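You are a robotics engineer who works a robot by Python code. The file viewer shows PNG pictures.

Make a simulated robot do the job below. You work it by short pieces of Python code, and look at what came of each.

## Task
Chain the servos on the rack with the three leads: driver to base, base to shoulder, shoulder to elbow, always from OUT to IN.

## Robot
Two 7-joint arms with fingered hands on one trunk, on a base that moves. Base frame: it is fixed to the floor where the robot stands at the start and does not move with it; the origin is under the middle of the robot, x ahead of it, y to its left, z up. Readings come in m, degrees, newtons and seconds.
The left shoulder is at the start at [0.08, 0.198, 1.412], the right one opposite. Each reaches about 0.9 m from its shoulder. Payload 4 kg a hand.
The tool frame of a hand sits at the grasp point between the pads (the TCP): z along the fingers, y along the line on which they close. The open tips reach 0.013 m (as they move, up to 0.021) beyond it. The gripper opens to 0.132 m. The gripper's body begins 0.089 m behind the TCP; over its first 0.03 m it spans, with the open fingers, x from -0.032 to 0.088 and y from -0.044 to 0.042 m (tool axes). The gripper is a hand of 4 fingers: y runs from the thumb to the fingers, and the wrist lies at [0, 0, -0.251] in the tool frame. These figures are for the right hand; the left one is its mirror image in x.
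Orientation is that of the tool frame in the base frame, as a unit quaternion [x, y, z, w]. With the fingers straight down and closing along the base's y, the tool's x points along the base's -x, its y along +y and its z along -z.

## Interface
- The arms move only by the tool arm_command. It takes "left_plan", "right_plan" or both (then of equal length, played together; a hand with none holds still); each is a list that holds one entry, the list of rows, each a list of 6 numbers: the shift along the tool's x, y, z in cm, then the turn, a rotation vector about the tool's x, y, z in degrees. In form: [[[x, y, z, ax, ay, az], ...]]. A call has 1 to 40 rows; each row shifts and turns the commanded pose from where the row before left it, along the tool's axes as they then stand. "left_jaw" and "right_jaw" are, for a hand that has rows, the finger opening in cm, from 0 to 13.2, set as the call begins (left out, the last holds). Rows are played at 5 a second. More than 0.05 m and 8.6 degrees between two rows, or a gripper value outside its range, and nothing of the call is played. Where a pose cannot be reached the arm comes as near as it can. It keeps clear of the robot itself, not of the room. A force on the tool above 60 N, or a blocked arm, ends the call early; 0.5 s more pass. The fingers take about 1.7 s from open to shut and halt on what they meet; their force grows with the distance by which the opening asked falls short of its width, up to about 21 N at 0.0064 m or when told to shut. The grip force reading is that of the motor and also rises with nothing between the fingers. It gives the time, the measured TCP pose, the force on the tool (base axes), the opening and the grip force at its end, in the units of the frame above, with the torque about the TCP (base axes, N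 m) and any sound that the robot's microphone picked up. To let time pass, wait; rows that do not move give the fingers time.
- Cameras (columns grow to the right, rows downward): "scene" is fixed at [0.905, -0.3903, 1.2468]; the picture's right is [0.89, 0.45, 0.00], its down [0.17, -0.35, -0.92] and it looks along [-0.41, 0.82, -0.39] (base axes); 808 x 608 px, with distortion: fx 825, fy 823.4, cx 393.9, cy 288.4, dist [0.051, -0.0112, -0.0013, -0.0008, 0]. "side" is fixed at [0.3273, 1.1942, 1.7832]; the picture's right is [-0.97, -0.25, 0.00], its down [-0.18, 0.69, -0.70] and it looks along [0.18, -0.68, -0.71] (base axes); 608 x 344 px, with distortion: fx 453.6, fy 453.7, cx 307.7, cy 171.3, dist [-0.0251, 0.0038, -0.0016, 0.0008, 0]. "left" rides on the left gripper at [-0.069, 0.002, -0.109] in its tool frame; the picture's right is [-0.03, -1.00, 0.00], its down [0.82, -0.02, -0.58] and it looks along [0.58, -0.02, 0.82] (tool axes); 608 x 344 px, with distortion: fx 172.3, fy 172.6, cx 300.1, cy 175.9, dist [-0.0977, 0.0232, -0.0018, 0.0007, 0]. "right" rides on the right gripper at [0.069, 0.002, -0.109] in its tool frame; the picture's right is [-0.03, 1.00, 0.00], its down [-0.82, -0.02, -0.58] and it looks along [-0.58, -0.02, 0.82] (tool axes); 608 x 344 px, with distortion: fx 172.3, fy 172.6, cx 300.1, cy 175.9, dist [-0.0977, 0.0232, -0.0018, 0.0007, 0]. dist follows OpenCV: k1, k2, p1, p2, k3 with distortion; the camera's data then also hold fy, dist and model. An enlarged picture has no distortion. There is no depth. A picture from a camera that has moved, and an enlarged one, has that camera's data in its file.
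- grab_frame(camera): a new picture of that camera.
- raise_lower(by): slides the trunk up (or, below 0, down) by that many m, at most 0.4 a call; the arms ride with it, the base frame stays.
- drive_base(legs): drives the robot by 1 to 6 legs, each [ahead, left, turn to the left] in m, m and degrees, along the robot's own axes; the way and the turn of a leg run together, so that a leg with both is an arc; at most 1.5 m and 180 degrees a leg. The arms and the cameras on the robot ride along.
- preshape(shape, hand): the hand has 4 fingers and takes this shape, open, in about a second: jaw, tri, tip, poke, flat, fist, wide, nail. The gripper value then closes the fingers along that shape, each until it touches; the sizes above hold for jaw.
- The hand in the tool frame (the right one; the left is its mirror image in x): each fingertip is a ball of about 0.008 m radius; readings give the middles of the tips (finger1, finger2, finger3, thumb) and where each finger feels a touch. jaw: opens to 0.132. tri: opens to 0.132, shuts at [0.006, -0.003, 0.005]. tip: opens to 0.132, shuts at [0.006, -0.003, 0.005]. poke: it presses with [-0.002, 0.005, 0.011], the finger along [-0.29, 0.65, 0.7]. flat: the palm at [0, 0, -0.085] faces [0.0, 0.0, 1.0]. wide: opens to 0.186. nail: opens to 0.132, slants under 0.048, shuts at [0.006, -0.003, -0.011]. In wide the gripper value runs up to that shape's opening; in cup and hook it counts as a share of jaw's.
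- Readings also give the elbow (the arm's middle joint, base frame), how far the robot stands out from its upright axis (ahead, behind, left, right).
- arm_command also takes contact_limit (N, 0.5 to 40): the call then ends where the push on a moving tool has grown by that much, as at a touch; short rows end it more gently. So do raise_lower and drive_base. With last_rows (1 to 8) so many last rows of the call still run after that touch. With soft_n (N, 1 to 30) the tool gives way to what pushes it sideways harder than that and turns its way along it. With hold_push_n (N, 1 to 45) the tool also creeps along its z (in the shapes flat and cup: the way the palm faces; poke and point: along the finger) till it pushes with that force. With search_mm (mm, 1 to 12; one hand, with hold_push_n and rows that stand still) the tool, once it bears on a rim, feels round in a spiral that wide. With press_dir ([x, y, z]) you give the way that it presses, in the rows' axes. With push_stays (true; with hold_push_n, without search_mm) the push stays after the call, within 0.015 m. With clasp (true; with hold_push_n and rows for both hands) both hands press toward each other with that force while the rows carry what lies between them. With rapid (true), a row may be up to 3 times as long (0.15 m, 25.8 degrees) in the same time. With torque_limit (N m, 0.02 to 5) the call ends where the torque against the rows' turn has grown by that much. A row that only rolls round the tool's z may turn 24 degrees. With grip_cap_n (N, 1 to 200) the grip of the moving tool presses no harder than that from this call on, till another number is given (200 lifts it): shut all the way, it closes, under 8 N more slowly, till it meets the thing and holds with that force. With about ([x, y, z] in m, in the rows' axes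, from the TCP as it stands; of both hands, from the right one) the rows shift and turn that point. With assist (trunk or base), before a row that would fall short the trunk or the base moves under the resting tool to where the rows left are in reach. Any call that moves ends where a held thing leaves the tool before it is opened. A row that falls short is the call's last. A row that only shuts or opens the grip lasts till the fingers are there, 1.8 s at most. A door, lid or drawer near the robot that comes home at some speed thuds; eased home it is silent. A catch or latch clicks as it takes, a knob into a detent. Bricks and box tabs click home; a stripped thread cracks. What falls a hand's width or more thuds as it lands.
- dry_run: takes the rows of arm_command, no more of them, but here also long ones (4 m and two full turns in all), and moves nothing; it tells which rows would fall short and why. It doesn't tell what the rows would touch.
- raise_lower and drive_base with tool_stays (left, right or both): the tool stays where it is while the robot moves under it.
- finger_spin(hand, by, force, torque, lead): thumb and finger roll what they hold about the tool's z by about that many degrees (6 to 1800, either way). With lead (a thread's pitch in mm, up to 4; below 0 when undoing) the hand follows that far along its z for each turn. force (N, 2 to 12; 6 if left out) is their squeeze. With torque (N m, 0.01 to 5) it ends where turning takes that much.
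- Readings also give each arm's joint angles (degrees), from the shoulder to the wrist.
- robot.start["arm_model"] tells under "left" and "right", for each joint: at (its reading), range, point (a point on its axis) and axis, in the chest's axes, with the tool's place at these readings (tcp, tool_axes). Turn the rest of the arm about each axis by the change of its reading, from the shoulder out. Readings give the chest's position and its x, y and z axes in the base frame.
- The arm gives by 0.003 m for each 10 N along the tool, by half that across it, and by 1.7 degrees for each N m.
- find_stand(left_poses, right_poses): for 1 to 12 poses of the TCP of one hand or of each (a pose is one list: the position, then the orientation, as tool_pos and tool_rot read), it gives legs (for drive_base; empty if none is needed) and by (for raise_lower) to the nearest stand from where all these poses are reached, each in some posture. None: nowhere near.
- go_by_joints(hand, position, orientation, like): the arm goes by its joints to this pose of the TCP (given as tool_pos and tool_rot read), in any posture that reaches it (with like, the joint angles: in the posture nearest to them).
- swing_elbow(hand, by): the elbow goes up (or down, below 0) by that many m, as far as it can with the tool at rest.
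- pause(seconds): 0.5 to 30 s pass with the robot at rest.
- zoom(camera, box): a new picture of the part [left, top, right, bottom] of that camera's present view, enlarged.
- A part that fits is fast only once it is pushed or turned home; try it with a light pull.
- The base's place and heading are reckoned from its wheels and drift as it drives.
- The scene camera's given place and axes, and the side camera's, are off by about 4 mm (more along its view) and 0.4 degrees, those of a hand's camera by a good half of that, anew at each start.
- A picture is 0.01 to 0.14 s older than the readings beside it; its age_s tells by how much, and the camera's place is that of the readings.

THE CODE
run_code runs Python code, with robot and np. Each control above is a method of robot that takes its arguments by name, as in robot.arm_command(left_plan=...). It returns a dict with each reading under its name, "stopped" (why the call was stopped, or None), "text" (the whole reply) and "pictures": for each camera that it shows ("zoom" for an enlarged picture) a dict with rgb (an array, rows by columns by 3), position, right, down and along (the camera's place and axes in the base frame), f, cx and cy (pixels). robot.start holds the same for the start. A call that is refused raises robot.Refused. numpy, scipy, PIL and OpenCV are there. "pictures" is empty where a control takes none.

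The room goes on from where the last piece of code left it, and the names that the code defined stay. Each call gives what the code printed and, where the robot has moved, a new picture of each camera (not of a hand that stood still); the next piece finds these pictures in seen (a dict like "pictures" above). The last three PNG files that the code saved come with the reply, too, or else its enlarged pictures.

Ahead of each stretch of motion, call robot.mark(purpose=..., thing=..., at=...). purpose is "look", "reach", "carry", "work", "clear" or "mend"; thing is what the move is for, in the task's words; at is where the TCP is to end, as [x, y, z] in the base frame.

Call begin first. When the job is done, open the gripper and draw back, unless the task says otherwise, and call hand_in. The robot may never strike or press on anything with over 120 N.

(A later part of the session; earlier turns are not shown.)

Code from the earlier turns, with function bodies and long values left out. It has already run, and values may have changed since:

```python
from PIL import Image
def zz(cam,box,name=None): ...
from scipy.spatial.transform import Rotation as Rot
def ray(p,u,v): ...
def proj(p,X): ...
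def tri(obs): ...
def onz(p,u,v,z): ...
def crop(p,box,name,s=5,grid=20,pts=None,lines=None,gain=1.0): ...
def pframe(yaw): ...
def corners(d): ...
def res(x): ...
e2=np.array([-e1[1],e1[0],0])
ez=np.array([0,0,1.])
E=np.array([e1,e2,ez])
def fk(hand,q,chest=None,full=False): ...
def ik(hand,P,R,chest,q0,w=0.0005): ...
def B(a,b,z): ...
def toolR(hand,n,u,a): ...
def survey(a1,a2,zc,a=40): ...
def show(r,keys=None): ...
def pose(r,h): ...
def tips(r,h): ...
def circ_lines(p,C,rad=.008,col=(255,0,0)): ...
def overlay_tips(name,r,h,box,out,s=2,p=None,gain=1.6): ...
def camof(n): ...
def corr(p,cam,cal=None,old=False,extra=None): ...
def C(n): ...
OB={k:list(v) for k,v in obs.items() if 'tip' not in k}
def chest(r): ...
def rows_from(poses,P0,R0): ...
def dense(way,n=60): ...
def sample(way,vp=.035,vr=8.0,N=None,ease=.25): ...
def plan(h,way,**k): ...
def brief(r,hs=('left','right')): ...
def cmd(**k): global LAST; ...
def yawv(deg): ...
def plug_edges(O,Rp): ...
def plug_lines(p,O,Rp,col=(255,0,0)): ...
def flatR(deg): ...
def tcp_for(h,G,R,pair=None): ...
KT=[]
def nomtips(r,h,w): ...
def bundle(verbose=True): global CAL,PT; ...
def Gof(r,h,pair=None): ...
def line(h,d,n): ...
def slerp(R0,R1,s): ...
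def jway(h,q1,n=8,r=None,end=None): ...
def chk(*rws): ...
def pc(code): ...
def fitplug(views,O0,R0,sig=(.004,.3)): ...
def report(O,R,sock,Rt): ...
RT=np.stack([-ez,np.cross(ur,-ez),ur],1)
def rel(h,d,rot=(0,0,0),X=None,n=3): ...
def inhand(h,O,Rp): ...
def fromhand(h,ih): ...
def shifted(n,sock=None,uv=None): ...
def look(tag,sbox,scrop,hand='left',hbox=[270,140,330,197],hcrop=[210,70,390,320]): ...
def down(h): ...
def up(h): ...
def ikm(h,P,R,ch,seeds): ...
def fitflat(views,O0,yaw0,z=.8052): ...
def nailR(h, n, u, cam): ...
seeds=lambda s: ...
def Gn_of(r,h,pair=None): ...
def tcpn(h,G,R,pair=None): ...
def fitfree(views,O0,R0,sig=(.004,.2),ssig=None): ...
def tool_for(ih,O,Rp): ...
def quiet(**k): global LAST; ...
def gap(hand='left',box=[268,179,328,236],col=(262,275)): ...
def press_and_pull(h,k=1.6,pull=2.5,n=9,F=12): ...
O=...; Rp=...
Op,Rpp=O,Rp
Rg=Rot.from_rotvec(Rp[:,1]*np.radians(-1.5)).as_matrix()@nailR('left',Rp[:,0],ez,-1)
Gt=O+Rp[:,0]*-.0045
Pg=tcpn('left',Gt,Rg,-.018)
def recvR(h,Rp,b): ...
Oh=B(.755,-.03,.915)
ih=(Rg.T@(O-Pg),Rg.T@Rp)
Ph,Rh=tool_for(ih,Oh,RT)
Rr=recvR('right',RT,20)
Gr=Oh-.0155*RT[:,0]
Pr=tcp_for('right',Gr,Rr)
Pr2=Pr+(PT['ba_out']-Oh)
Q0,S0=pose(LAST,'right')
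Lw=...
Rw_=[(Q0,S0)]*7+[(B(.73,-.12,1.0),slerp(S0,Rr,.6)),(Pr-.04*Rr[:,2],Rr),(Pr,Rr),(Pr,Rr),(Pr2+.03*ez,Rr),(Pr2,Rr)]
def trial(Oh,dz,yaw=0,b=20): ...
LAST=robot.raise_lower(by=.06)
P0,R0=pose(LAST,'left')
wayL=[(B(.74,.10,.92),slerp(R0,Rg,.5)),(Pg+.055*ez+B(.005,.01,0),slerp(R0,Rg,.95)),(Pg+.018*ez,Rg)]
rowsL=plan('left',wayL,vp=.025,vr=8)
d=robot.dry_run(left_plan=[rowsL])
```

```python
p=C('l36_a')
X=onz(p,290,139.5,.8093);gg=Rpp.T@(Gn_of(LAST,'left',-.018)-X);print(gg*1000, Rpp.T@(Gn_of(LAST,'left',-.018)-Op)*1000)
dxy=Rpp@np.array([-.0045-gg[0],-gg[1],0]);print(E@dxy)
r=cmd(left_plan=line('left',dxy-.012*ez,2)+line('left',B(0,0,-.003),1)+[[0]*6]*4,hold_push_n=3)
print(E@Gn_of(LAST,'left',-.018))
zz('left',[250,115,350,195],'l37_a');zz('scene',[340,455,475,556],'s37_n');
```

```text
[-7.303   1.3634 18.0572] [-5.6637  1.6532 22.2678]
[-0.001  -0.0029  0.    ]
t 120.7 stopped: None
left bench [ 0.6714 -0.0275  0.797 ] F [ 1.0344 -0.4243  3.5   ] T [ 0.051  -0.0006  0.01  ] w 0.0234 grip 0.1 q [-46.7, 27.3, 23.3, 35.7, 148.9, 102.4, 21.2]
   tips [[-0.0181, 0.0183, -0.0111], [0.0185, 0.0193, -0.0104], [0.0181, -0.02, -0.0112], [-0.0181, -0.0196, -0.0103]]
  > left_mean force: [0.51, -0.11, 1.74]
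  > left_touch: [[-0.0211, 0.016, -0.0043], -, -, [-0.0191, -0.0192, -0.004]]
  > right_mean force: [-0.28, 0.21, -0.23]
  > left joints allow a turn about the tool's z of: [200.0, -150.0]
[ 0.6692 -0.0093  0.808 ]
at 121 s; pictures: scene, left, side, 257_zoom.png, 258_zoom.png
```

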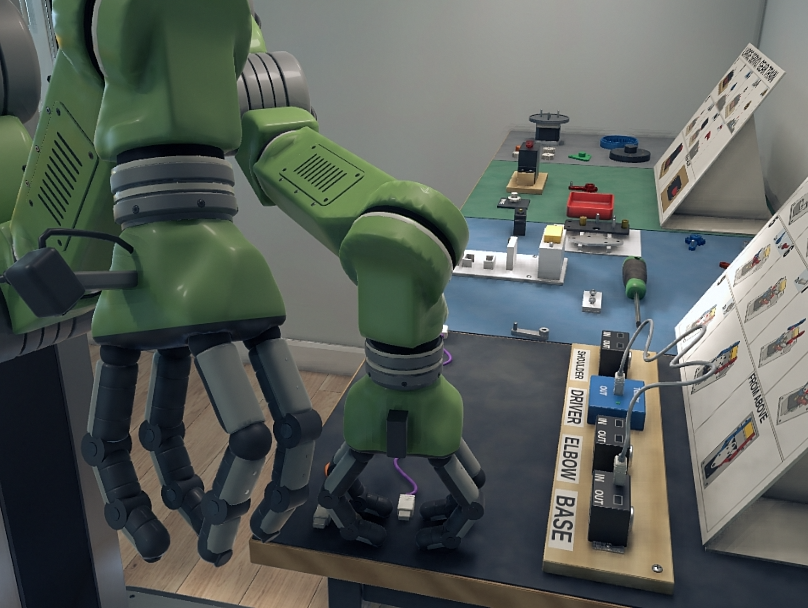

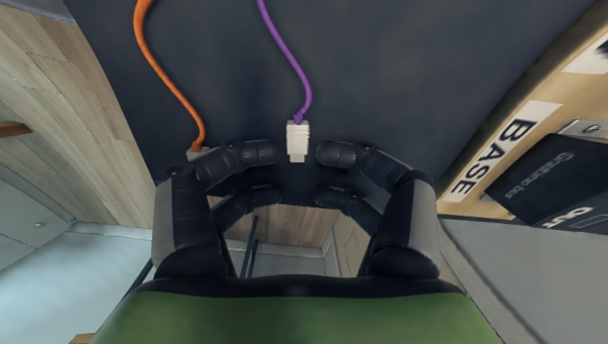

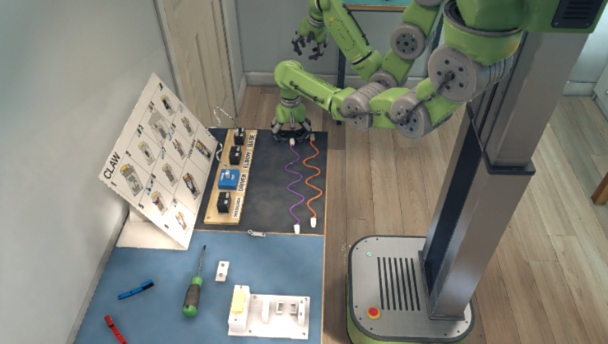

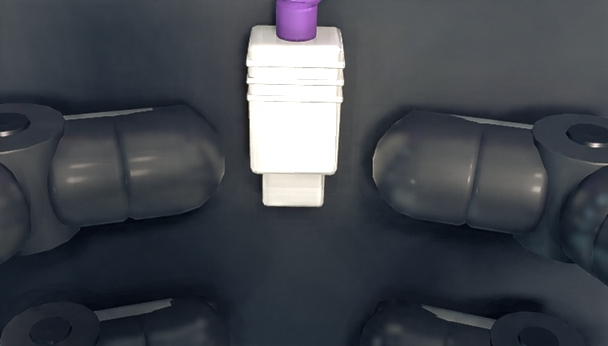

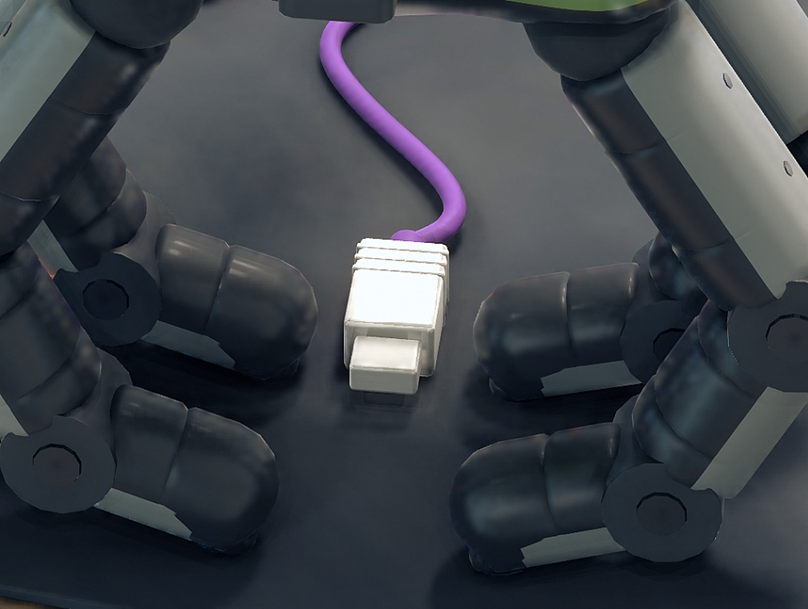

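```python
r=cmd(left_plan=line('left',Rpp@np.array([-.0032,-.0005,.0008]),1)+[[0]*6]*3,hold_push_n=3)
p=zz('left',[250,115,350,195],'l38_a');a=crop(p,[180,0,420,260],None,2)
r=cmd(left_plan=[[0]*6]*8,left_jaw=0,grip_cap_n=6,hold_push_n=3)
p=zz('left',[250,115,350,195],'l38_b');b=crop(p,[180,0,420,260],None,2)
Image.fromarray(np.hstack([a,b])).save('a.png')
zz('scene',[340,455,475,556],'s38_n');crop('s38_n',[280,200,520,440],'b.png',3,gain=1.4);
```

```text
t 121.9 stopped: None
left bench [ 0.6677 -0.0248  0.7971] F [-0.1786 -1.8022  3.1   ] T [0.1041 0.0086 0.02  ] w 0.0229 grip 0.1 q [-46.6, 26.0, 24.3, 36.5, 148.5, 103.4, 20.7]
   tips [[-0.0181, 0.0183, -0.0111], [0.0185, 0.0193, -0.0104], [0.0181, -0.02, -0.0112], [-0.0181, -0.0196, -0.0103]]
  > left_mean force: [0.42, -1.36, 4.24]
  > left_touch: [[-0.0216, 0.0142, -0.0024], -, -, [-0.0212, -0.0163, -0.0039]]
  > right_mean force: [-0.29, 0.05, 0.29]
  > left joints allow a turn about the tool's z of: [200.0, -150.0]
t 123.8 stopped: None
left bench [ 0.6698 -0.024   0.797 ] F [0.2495 1.1738 2.5   ] T [ 0.0762 -0.0264 -0.01  ] w 0.0051 grip 6.3 q [-46.5, 26.2, 24.1, 36.4, 148.6, 103.1, 20.8]
   tips [[-0.0179, 0.0108, -0.0109], [0.0179, 0.005, -0.0114], [0.0178, -0.0064, -0.0127], [-0.0183, -0.0133, -0.0108]]
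  > left_mean force: [0.08, 0.13, 2.3]
  > left_touch: [[-0.0187, 0.0064, -0.01], -, -, [-0.0188, -0.008, -0.01]]
  > right_mean force: [-0.25, -0.01, 0.04]
  > left joints allow a turn about the tool's z of: [200.0, -150.0]
at 124 s; pictures: scene, left, side, a.png, b.png
```

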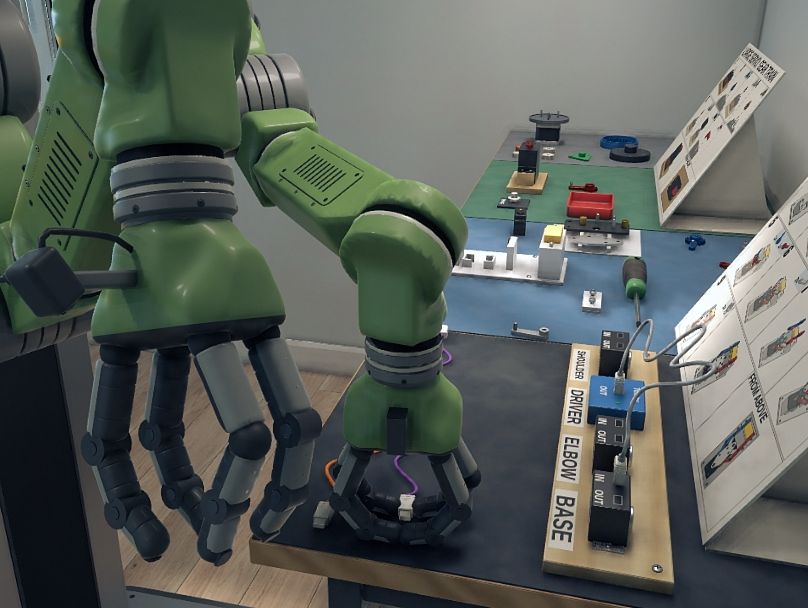

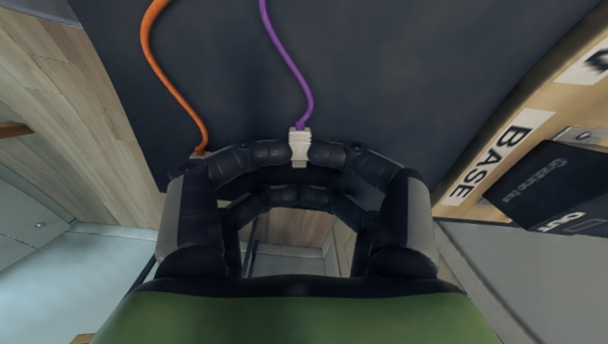

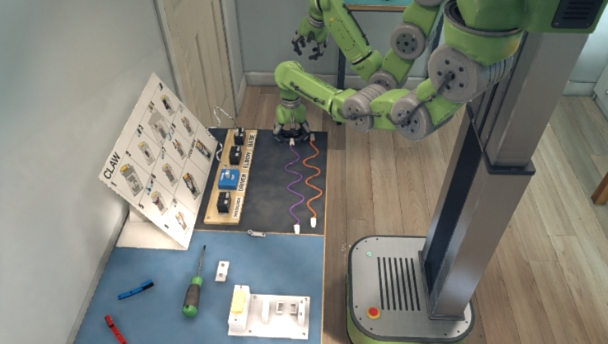

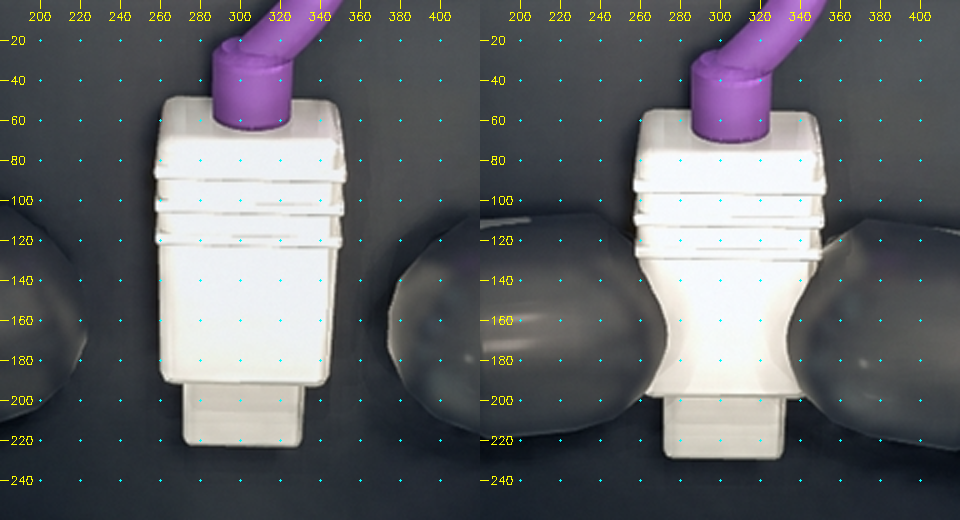

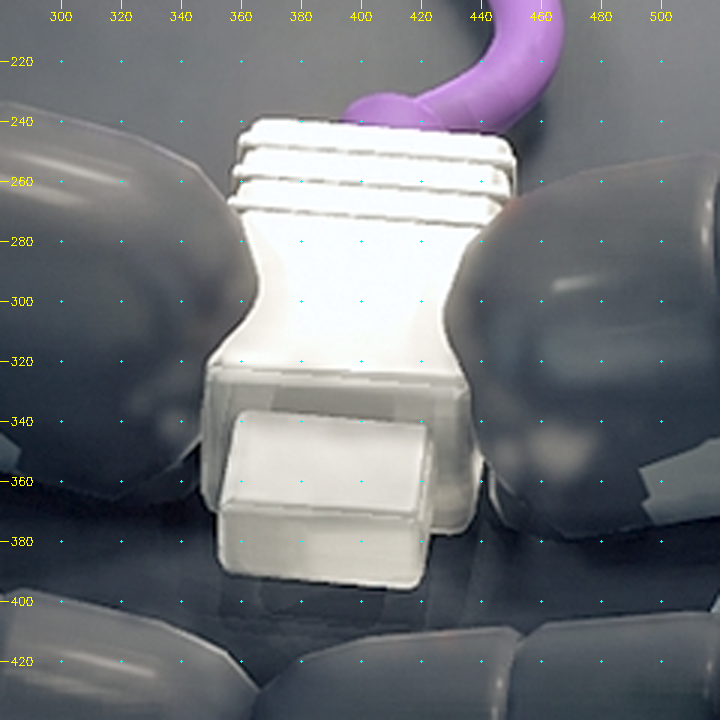

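```python
robot.mark(purpose='carry',thing='purple lead, plug for the base OUT',at=B(.77,.02,.90).tolist())
r=cmd(left_plan=line('left',B(0,0,.005),1)+line('left',B(0,0,.008),1))
if 'left_touch' in r['text']:
    r=cmd(left_plan=line('left',B(0,0.002,.016),4),left_jaw=0,grip_cap_n=15)
zz('left',[250,115,350,195],'l39_a');zz('scene',[340,430,475,531],'s39_n')
crop('l39_a',[220,20,380,260],'a.png',3,gain=1);crop('s39_n',[300,160,500,400],'b.png',3,gain=1);
```

```text
t 124.6 stopped: None
left bench [ 0.67  -0.024  0.809] F [ 0.0269  0.6077 -0.3   ] T [ 0.0139  0.0175 -0.02  ] w 0.0051 grip 5.2 q [-46.5, 25.0, 26.3, 37.4, 147.4, 105.8, 19.4]
   tips [[-0.0179, 0.0108, -0.0109], [0.0179, 0.005, -0.0114], [0.0178, -0.0064, -0.0127], [-0.0183, -0.0133, -0.0108]]
  > left_touch: [[-0.0182, 0.0061, -0.0108], -, -, [-0.0173, -0.0069, -0.0115]]
  > left joints allow a turn about the tool's z of: [190.0, -150.0]
t 125.6 stopped: None
left bench [ 0.6704 -0.0217  0.8244] F [-0.6469 -1.6005 -0.8   ] T [0.0551 0.0189 0.03  ] w 0.0036 grip 14.7 q [-46.3, 23.3, 29.3, 38.8, 145.6, 109.5, 17.4]
   tips [[-0.0179, 0.0108, -0.0109], [0.0179, 0.005, -0.0114], [0.0179, -0.0072, -0.0114], [-0.0188, -0.0118, -0.0113]]
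  > left_touch: [[-0.0193, 0.006, -0.0087], -, -, [-0.0184, -0.0059, -0.0103]]
  > left joints allow a turn about the tool's z of: [190.0, -150.0]
at 126 s; pictures: scene, left, side, a.png, b.png
```

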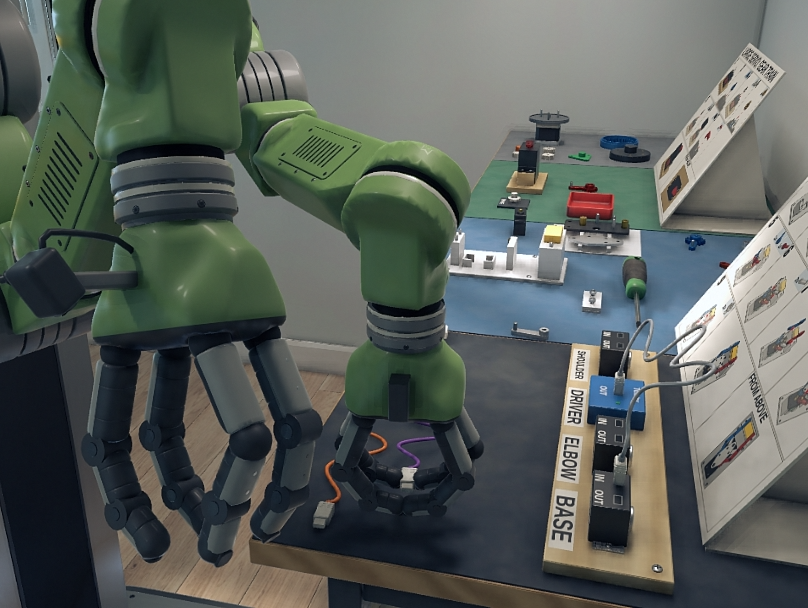

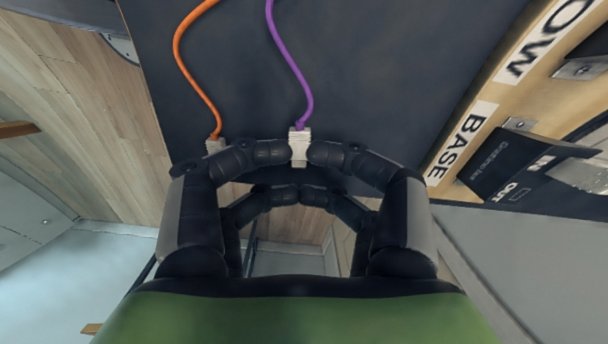

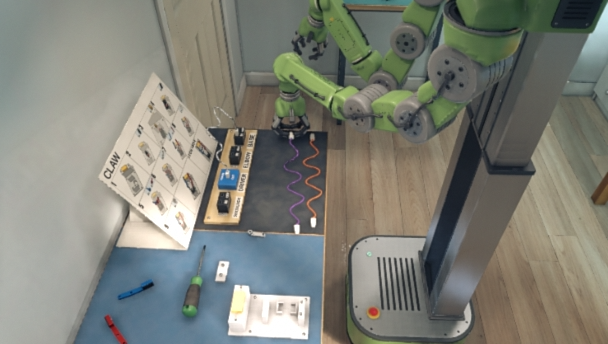

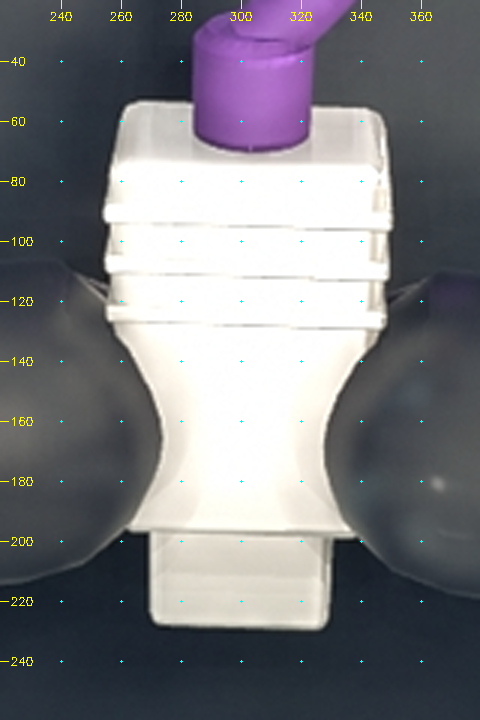

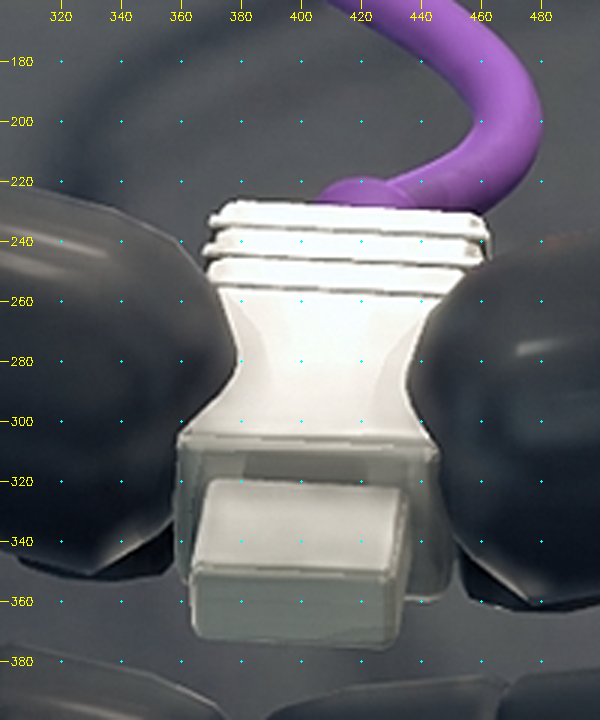

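```python
O,Rp=fitfree([(C('l39_a'),[('t++',329.5,230),('t-+',269.5,229),('r++',350,75),('r-+',256,73),('r+-',347,55),('r--',261,53),('f0+',299.5,197.5)]),
 (C('s39_n'),[('t++',433,353),('t+-',432,377),('t-+',364,348),('t--',364,372),('f++',449,310),('f+-',449,360),('f-+',358,304),('r++',462,232),('r-+',375,226)])],Op+.027*ez,Rpp)
IH=inhand('left',O,Rp);print(IH[0]*1000,IH[1]);print('G in plug',Rp.T@(Gn_of(LAST,'left',-.018)-O)*1000)
Oh=B(.765,.02,.915);Ph,Rh=tool_for(IH,Oh,RT)
Rr=recvR('right',RT,20);Pr=tcp_for('right',Oh-.0155*RT[:,0],Rr);Ppre=Pr-.035*Rr[:,2]+B(0,-.02,.01)
P0,R0=pose(LAST,'left');Q0,S0=pose(LAST,'right')
wayL=[(B(.695,-.005,.875),slerp(R0,Rh,.2)),(B(.745,.02,.915),slerp(R0,Rh,.7)),(Ph,Rh)]
wayR=[(B(.72,-.22,1.02),slerp(S0,Rr,.3)),(B(.765,-.11,1.02),slerp(S0,Rr,.75)),(Ppre,Rr)]
rowsL=plan('left',wayL,N=20)+[[0]*6]*6;rowsR=[[0]*6]*7+plan('right',wayR,N=19);chk(rowsL,rowsR)
d=robot.dry_run(left_plan=[rowsL],right_plan=[rowsR]);print(d['text'])
```

```text
rms 0.71 O [ 0.6701 -0.0108  0.8308] shifts mm [[0.0, 0.0, 0.0], [0.1, 1.9, 1.3]]
[-10.6133  -0.9409  -6.683 ] [[ 1.     -0.0064 -0.0033]
 [-0.0064 -0.9999  0.0144]
 [-0.0034 -0.0144 -0.9999]]
G in plug [-7.3762 -0.824   4.8543]
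26 rows; max 1.75 6.85
26 rows; max 2.01 1.7
left hand would fall short: row 10 (row 10: the arm would meet the other arm; short by 0.004 m and 4.0 degrees; another posture of the arm reaches the last pose; with assist the robot looks for a place from which the rows are in reach)
left fingertips at the last pose, as now bent (base frame): [[0.735, 0.19, 0.923], [0.737, 0.184, 0.887], [0.74, 0.173, 0.887], [0.741, 0.167, 0.923]]
right fingertips at the last pose, as now bent (base frame): [[0.734, 0.135, 0.985], [0.727, 0.168, 0.973], [0.766, 0.176, 0.973], [0.773, 0.143, 0.985]]
at 126 s; pictures: scene, side
```

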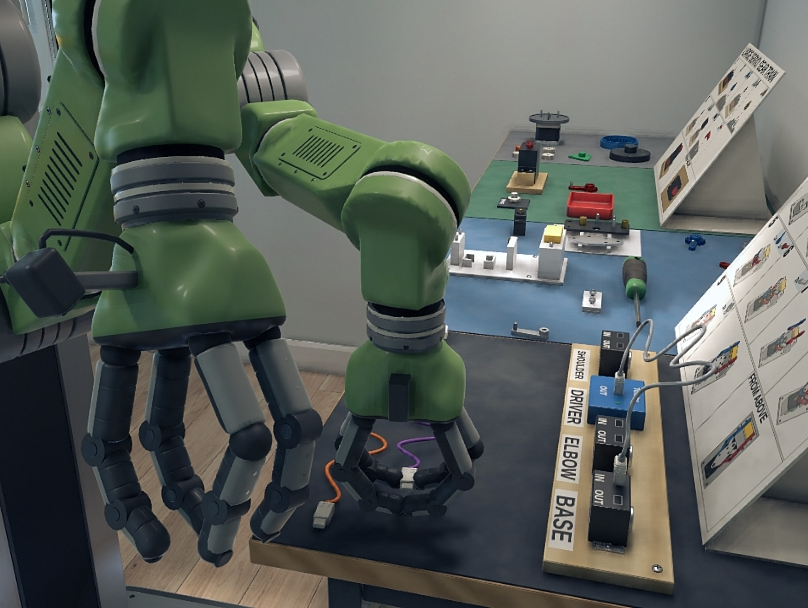

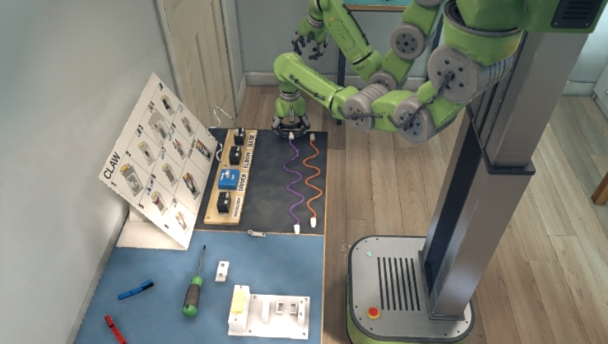

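```python
def tipturn(R0,R1,sy,sp):
    """yaw about the upright first (share sy), then tip about the rack's line (share sp)"""
    Tp=Rot.from_rotvec(e2*np.radians(-90)).as_matrix();Rm=Tp.T@R1
    return Rot.from_rotvec(e2*np.radians(-90)*sp).as_matrix()@slerp(R0,Rm,sy)
print(np.round(tipturn(R0,Rh,1,1)-Rh,3).max(),E@tipturn(R0,Rh,1,0)[:,2])
wayL=[(B(.69,.0,.87),tipturn(R0,Rh,.25,.15)),(B(.72,.02,.90),tipturn(R0,Rh,.55,.42)),(B(.75,.025,.91),tipturn(R0,Rh,.82,.72)),(Ph,Rh)]
rowsL=plan('left',wayL,N=20)+[[0]*6]*5;rowsR=[[0]*6]*7+plan('right',wayR,N=18);chk(rowsL,rowsR)
d=robot.dry_run(left_plan=[rowsL],right_plan=[rowsR]);print(d['text'])
if 'every row is in reach' in d['text']:
    robot.mark(purpose='carry',thing='purple lead, plug for the base OUT, to the other hand',at=Ph.tolist())
    r=cmd(left_plan=rowsL,right_plan=rowsR);S40=LAST
    zz('left',[250,115,350,195],'l40_a');zz('right',[240,120,360,220],'r40_a');zz('scene',[470,300,650,435],'s40_n')
```

```text
-0.0 [ 0.0034  0.0099 -0.9999]
25 rows; max 1.51 7.36
25 rows; max 2.13 1.9
every row is in reach
left fingertips at the last pose, as now bent (base frame): [[0.736, 0.19, 0.923], [0.737, 0.184, 0.887], [0.74, 0.173, 0.887], [0.741, 0.167, 0.923]]
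right fingertips at the last pose, as now bent (base frame): [[0.734, 0.135, 0.985], [0.727, 0.168, 0.973], [0.766, 0.176, 0.973], [0.773, 0.143, 0.985]]
t 131.1 stopped: None
left bench [0.7701 0.0215 0.9047] F [ 0.2519 -0.258  -0.3   ] T [0.   0.   0.01] w 0.0029 grip 15.2 q [-58.4, 8.2, 17.7, 45.9, 59.3, 71.2, 1.2]
   tips [[-0.0179, 0.0108, -0.0109], [0.0179, 0.005, -0.0114], [0.0179, -0.0072, -0.0114], [-0.0188, -0.0118, -0.0113]]
right bench [ 0.7661 -0.004   0.9864] F [-0.0709  0.6285  0.7   ] T [ 0.0021  0.0098 -0.01  ] w 0.024 grip 0.1 q [-13.4, 3.0, 66.1, 42.7, 93.5, 153.6, -59.5]
   tips [[0.0183, 0.02, 0.0049], [-0.0177, 0.0198, 0.0049], [-0.0185, -0.0202, 0.0049], [0.0179, -0.0206, 0.0052]]
  > left_touch: [[-0.0176, 0.0057, -0.0117], -, -, [-0.0171, -0.0073, -0.0108]]
  > left joints allow a turn about the tool's z of: [180.0, -170.0]
  > right joints allow a turn about the tool's z of: [240.0, -130.0]
at 131 s; pictures: scene, right, left, side, 275_zoom.png, 276_zoom.png, 277_zoom.png
```

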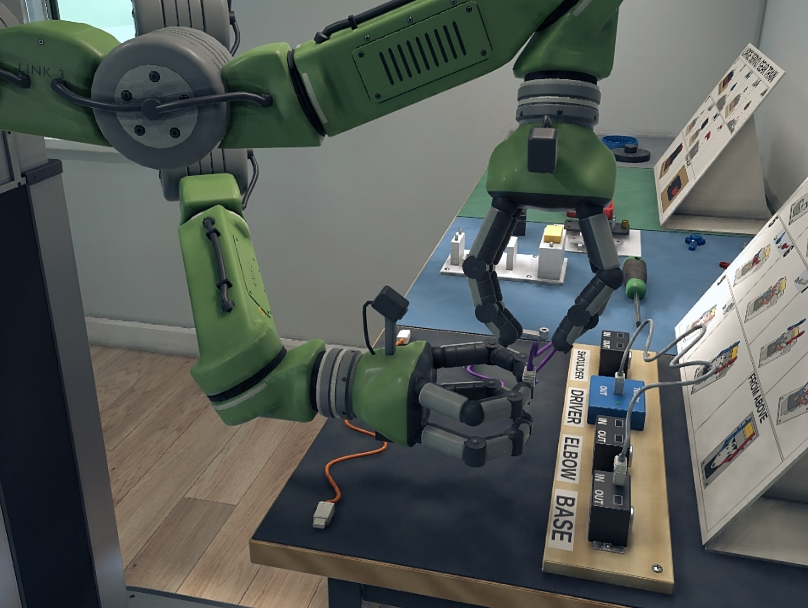

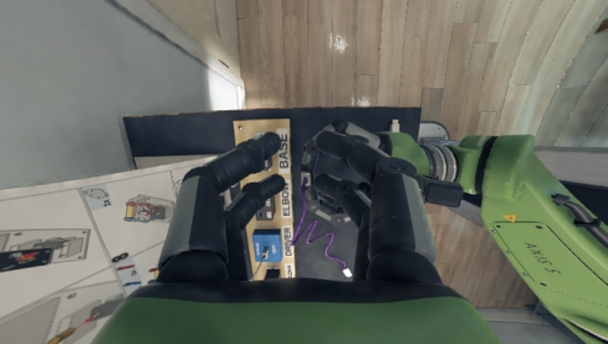

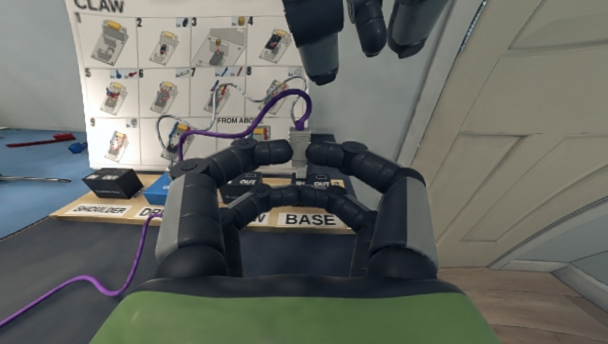

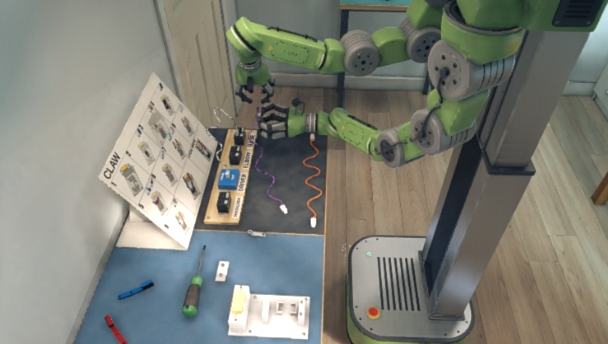

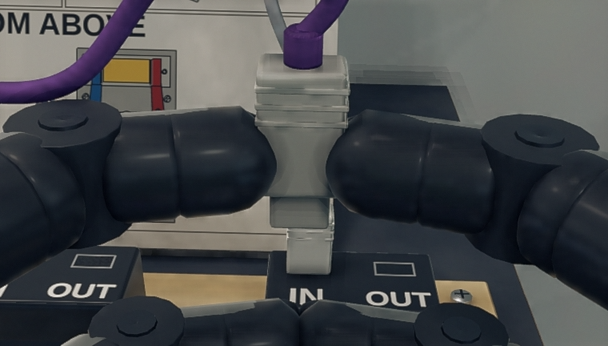

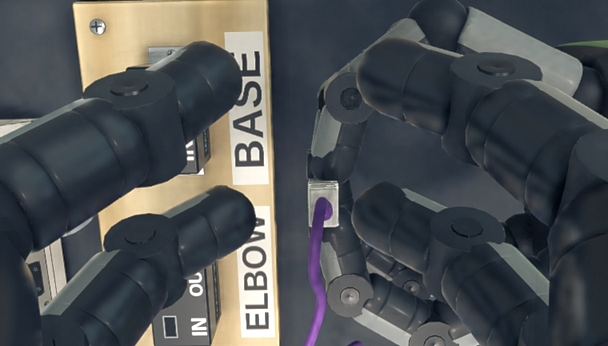

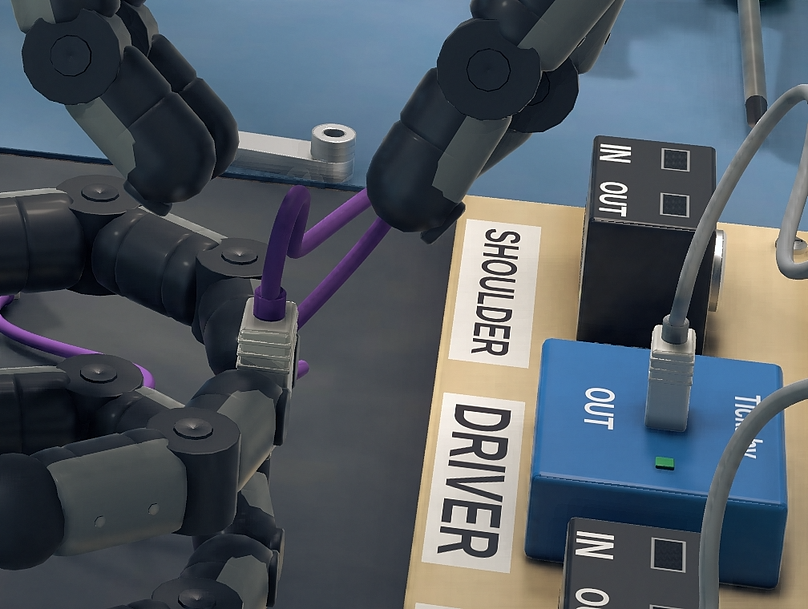

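```python
zz('right',[255,120,345,205],'r40_b')
L=[]
for Cc in nomtips(S40,'right',.024):L+=circ_lines(C('r40_b'),Cc)
print(proj(C('r40_b'),nomtips(S40,'right',.024)))
crop('r40_b',[130,20,480,330],'a.png',3,lines=L,gain=1.5)
crop('s40_n',[215,270,325,390],'b.png',6,gain=1.4,grid=10)
crop('l40_a',[220,10,380,250],'c.png',3,gain=1.6);
```

```text
[[420.6828  72.4335]
 [407.9074 239.8011]
 [211.3567 243.8073]
 [189.9364  77.9634]]
at 131 s; pictures: a.png, b.png, c.png
```

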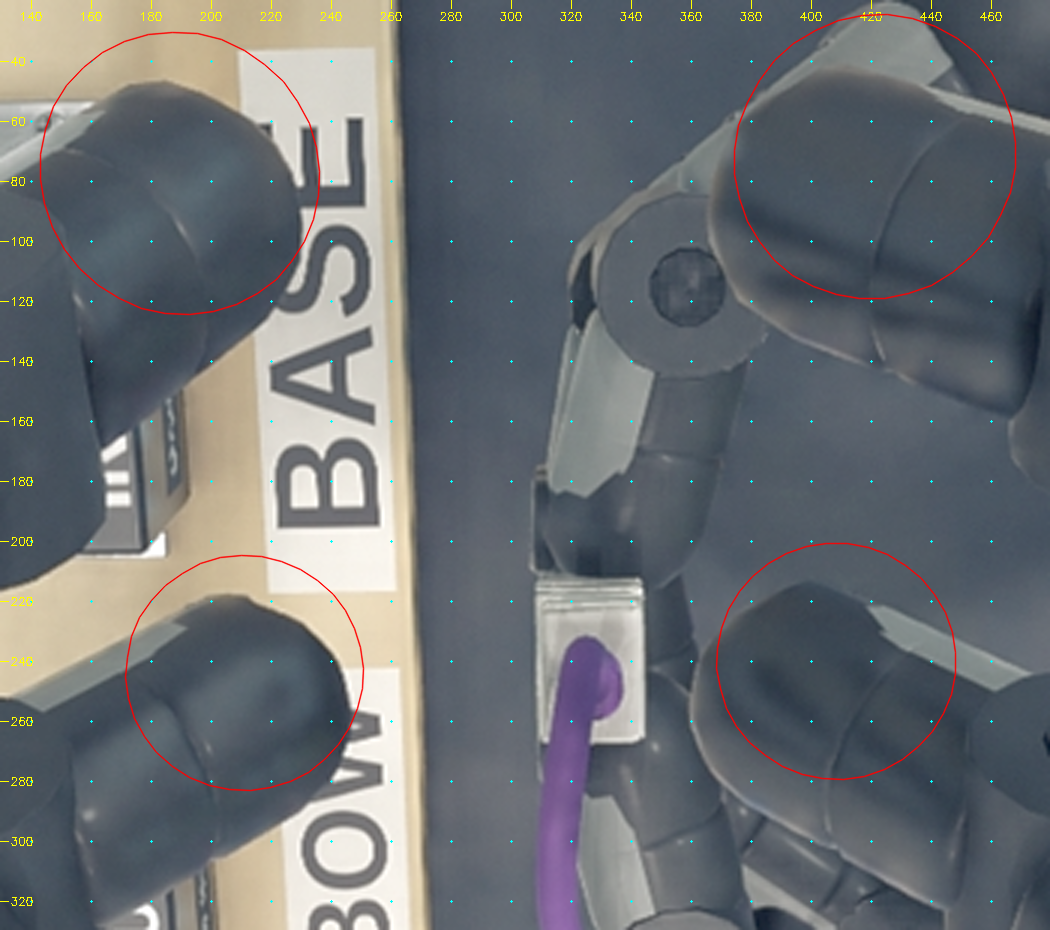

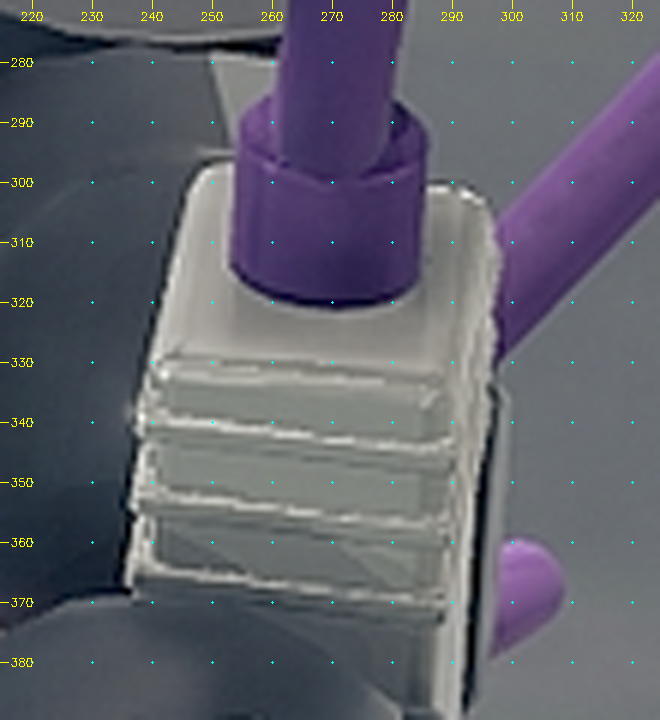

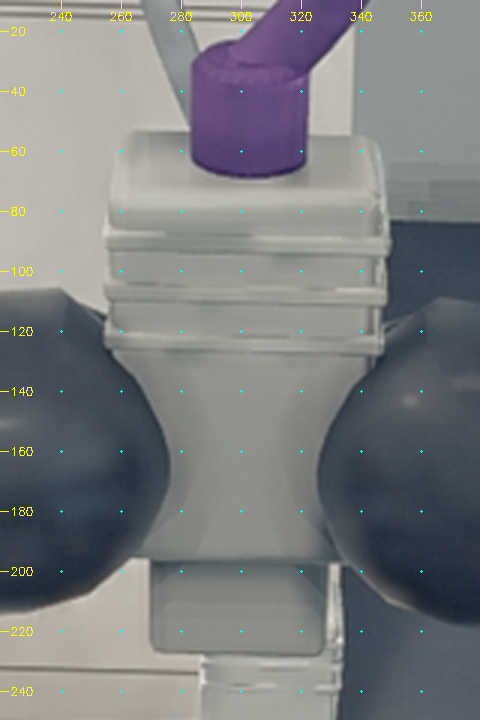

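```python
for P_,uv in zip(nomtips(S40,'right',.024),[(412,89),(399.5,254),(206.5,257.5),(183.5,94)]): KT.append(('r40_b',P_,*uv))
OB['screw1'].append(('r40_a',98,26));OB['el_in'].append(('r40_a',169.5,327))
OB['ba_out'].append(('l40_a',394,269));OB['el_out'].append(('l40_a',93,261))
PT_old=dict(PT);bundle()
O,Rp=fromhand('left',IH)
O,Rp=fitfree([(C('r40_b'),[('r++',344,222),('r+-',308,222),('r-+',344.5,267.5),('r--',308.5,268)]),
 (C('l40_a'),[('t++',328,228),('t-+',269.5,227),('r++',349,75),('r-+',255,73),('r+-',346,55),('r--',260,53),('f0+',299,196.5)]),
 (C('s40_n'),[('r++',239,330),('r+-',290,335),('r-+',247,296),('r--',297,301)])],O,Rp,sig=(.003,.04),ssig=.001)
print(E@Rp);Ohm,Rhm=O,Rp
print('right G in plug frame',Rp.T@(Gof(LAST,'right')-O)*1000,'closing axis',Rp.T@pose(LAST,'right')[1][:,1])
```

```text
cost 27.25165864221578 207
{'scene': array([ 0.3, -2.6,  3.3,  6.1,  3. ,  2. ]), 'side': array([ 1.1, -1.3,  1.7,  2. ,  1.5, -0.9]), 'right': array([ 1.2, -2.5, -1. , -2.1, -0.1, -1.4]), 'left': array([ 1.5,  1.6, -0.6,  0.5,  0.2,  0.1]), 'odo': array([-1. , -3.3, -2.3])}
['l1', 'r1'] [[ 0.0043  0.0661 -0.2355]
 [ 0.3953 -0.2334 -1.1837]] ['l2', 'l3', 'l40', 'r', 'r1', 'r40'] [[-0.9095 -0.5997 -0.1175  0.8754 -1.2774 -0.2495]
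 [-0.2461  0.3495 -0.0418 -0.4382 -0.3139  0.0135]
 [-0.2127 -0.4153 -0.363   0.7406 -0.5024  0.2208]
 [-0.1381  0.06    0.0678 -0.4181 -0.629  -0.2841]
 [-0.3311  0.5691  0.5827 -2.1421  0.1779  0.1272]
 [-0.3072  0.1295 -0.1342 -0.2069 -0.8287 -0.4417]]
sh_in [0.8391 0.2983 0.8476]
sh_out [0.839  0.2724 0.8477]
drv [0.8387 0.1905 0.8346]
el_in [0.838  0.1086 0.8475]
el_out [0.8379 0.0823 0.8474]
ba_in [0.8374 0.0187 0.8474]
ba_out [ 0.8374 -0.0074  0.8473]
screw1 [ 0.869  -0.0372  0.8134]
screw2 [0.8712 0.328  0.8137]
boardc [ 0.7849 -0.0483  0.8114]
boardc2 [0.7875 0.3397 0.8115]
plug_gf_front [0.6921 0.4984 0.8088]
plug_gf_rear [0.6925 0.4784 0.81  ]
rms 0.87 O [0.7612 0.021  0.9167] shifts mm [[0.0, 0.0, 0.0], [1.8, -0.9, -1.0], [-0.1, 0.1, 0.6]]
[[ 0.0141 -0.0026 -0.9999]
 [ 0.0027 -1.      0.0027]
 [-0.9999 -0.0027 -0.0141]]
right G in plug frame [-58.7698   9.647   -5.7848] closing axis [-0.0108  0.0011  0.9999]
at 131 s; pictures: none, as the robot has not moved
```

```python
g=Rhm.T@(Gof(LAST,'right')-Ohm);d=Rhm@(np.array([-.0155,0,0])-g)
Q0,S0=pose(LAST,'right')
way=[(Q0+Rhm@np.array([.014,-.008,-g[2]]),S0),(Q0+d,S0)]
robot.mark(purpose='reach',thing='purple lead, plug held by the left hand',at=(Q0+d).tolist())
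rows=plan('right',way,N=7)
dr=robot.dry_run(right_plan=[rows]);print(dr['text'])
if 'every row is in reach' in dr['text']:
    r=cmd(right_plan=rows,contact_limit=4);S41=LAST
    zz('left',[250,85,350,185],'l41_a');zz('right',[255,135,345,215],'r41_a');zz('scene',[470,320,605,421],'s41_n')
```

```text
every row is in reach
right fingertips at the last pose, as now bent (base frame): [[0.726, 0.143, 0.942], [0.72, 0.176, 0.929], [0.759, 0.184, 0.929], [0.766, 0.151, 0.942]]
t 133.5 stopped: None
right bench [0.7607 0.0071 0.9402] F [ 0.3705 -0.181   0.5   ] T [ 0.0042  0.0196 -0.03  ] w 0.024 grip 0.0 q [-14.9, 1.9, 59.4, 46.4, 101.0, 145.3, -49.8]
   tips [[0.0183, 0.02, 0.0049], [-0.0177, 0.0198, 0.0049], [-0.0185, -0.0202, 0.0049], [0.0179, -0.0206, 0.0052]]
  > left_touch: [[-0.0189, 0.0059, -0.0111], -, -, [-0.0182, -0.0071, -0.0105]]
  > right joints allow a turn about the tool's z of: [240.0, -140.0]
at 134 s; pictures: scene, right, side, 282_zoom.png, 283_zoom.png, 284_zoom.png
```

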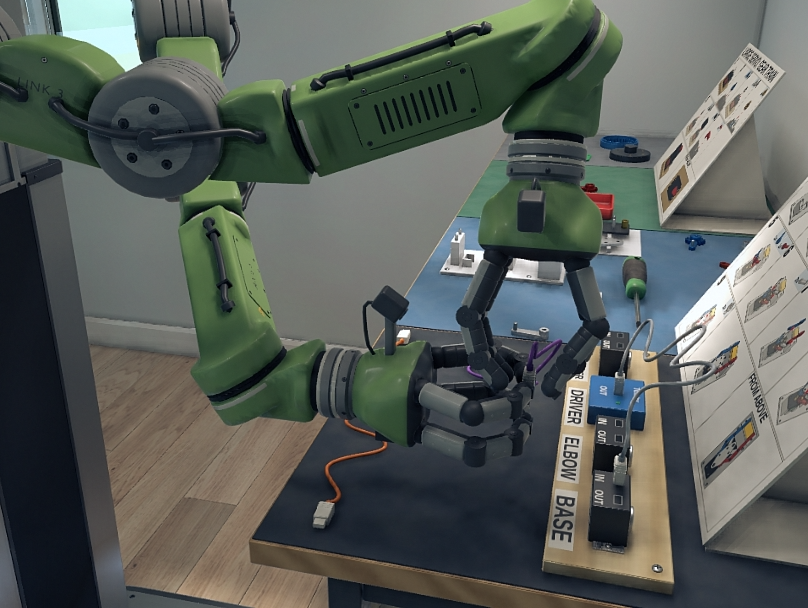

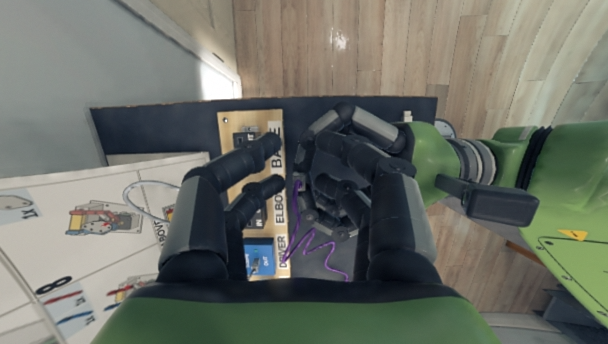

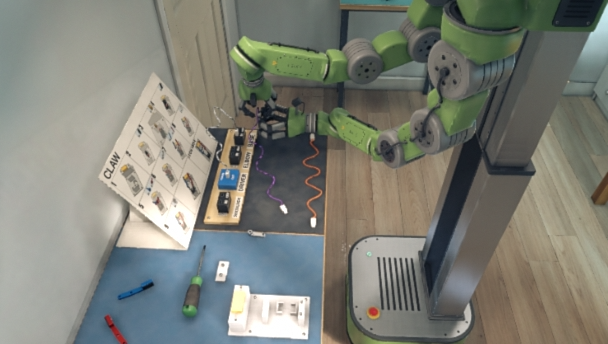

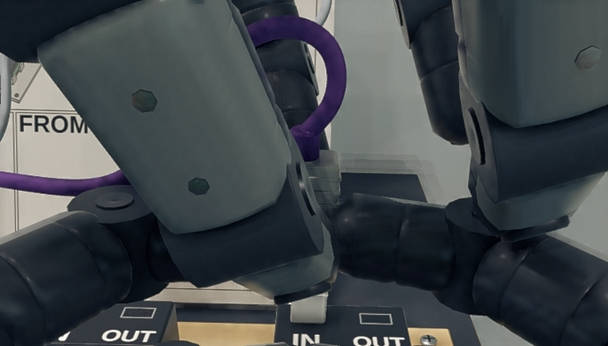

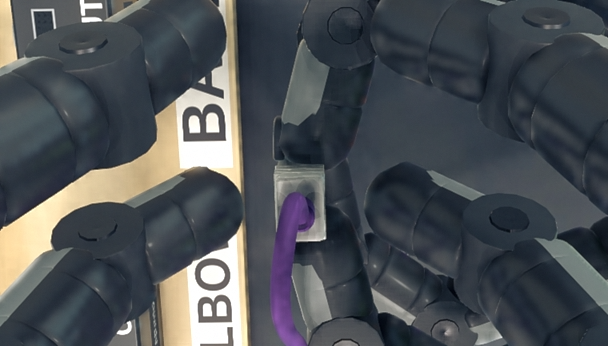

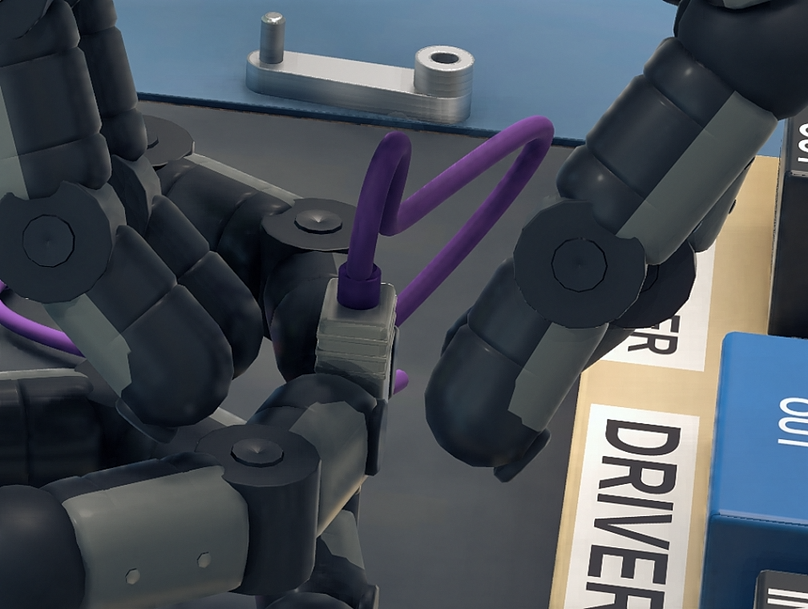

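```python
r=cmd(right_plan=line('right',B(.0004,0,.0022),1)+[[0]*6]*6,right_jaw=0)
brief(LAST,['left'])
zz('right',[255,135,345,215],'r42_a');zz('scene',[470,320,605,421],'s42_n');
```

```text
t 135.4 stopped: None
right bench [0.7612 0.0067 0.944 ] F [-0.439  -0.6223 -0.8   ] T [0.0119 0.0077 0.01  ] w 0.0001 grip 21.2 q [-14.9, 1.8, 59.9, 46.2, 100.7, 145.7, -50.1]
   tips [[0.0179, 0.0063, 0.0041], [-0.0178, 0.0081, 0.0051], [-0.0188, -0.0111, 0.0031], [0.0177, -0.0031, 0.0044]]
  > left_mean force: [0.48, 0.03, 0.02]
  > left_touch: [[-0.0189, 0.0054, -0.0111], -, -, [-0.0183, -0.0071, -0.0115]]
  > right_mean force: [-0.33, -0.15, -0.22]
  > right_touch: [-, [-0.019, 0.0026, 0.0049], [-0.0181, -0.0061, 0.0044], -]
  > right joints allow a turn about the tool's z of: [240.0, -140.0]
t 135.4 stopped: None
left bench [0.7703 0.0216 0.9049] F [0.1394 0.1748 0.9   ] T [0.0006 0.051  0.01  ] w 0.0034 grip 15.0 q [-58.3, 8.5, 16.8, 46.7, 59.5, 71.0, 1.0]
   tips [[-0.0179, 0.0108, -0.0109], [0.0179, 0.005, -0.0114], [0.0179, -0.0072, -0.0114], [-0.0188, -0.0118, -0.0113]]
  > left_mean force: [0.48, 0.03, 0.02]
  > left_touch: [[-0.0189, 0.0054, -0.0111], -, -, [-0.0183, -0.0071, -0.0115]]
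  > right_mean force: [-0.33, -0.15, -0.22]
  > right_touch: [-, [-0.019, 0.0026, 0.0049], [-0.0181, -0.0061, 0.0044], -]
  > right joints allow a turn about the tool's z of: [240.0, -140.0]
at 135 s; pictures: scene, right, side, 287_zoom.png, 288_zoom.png
```

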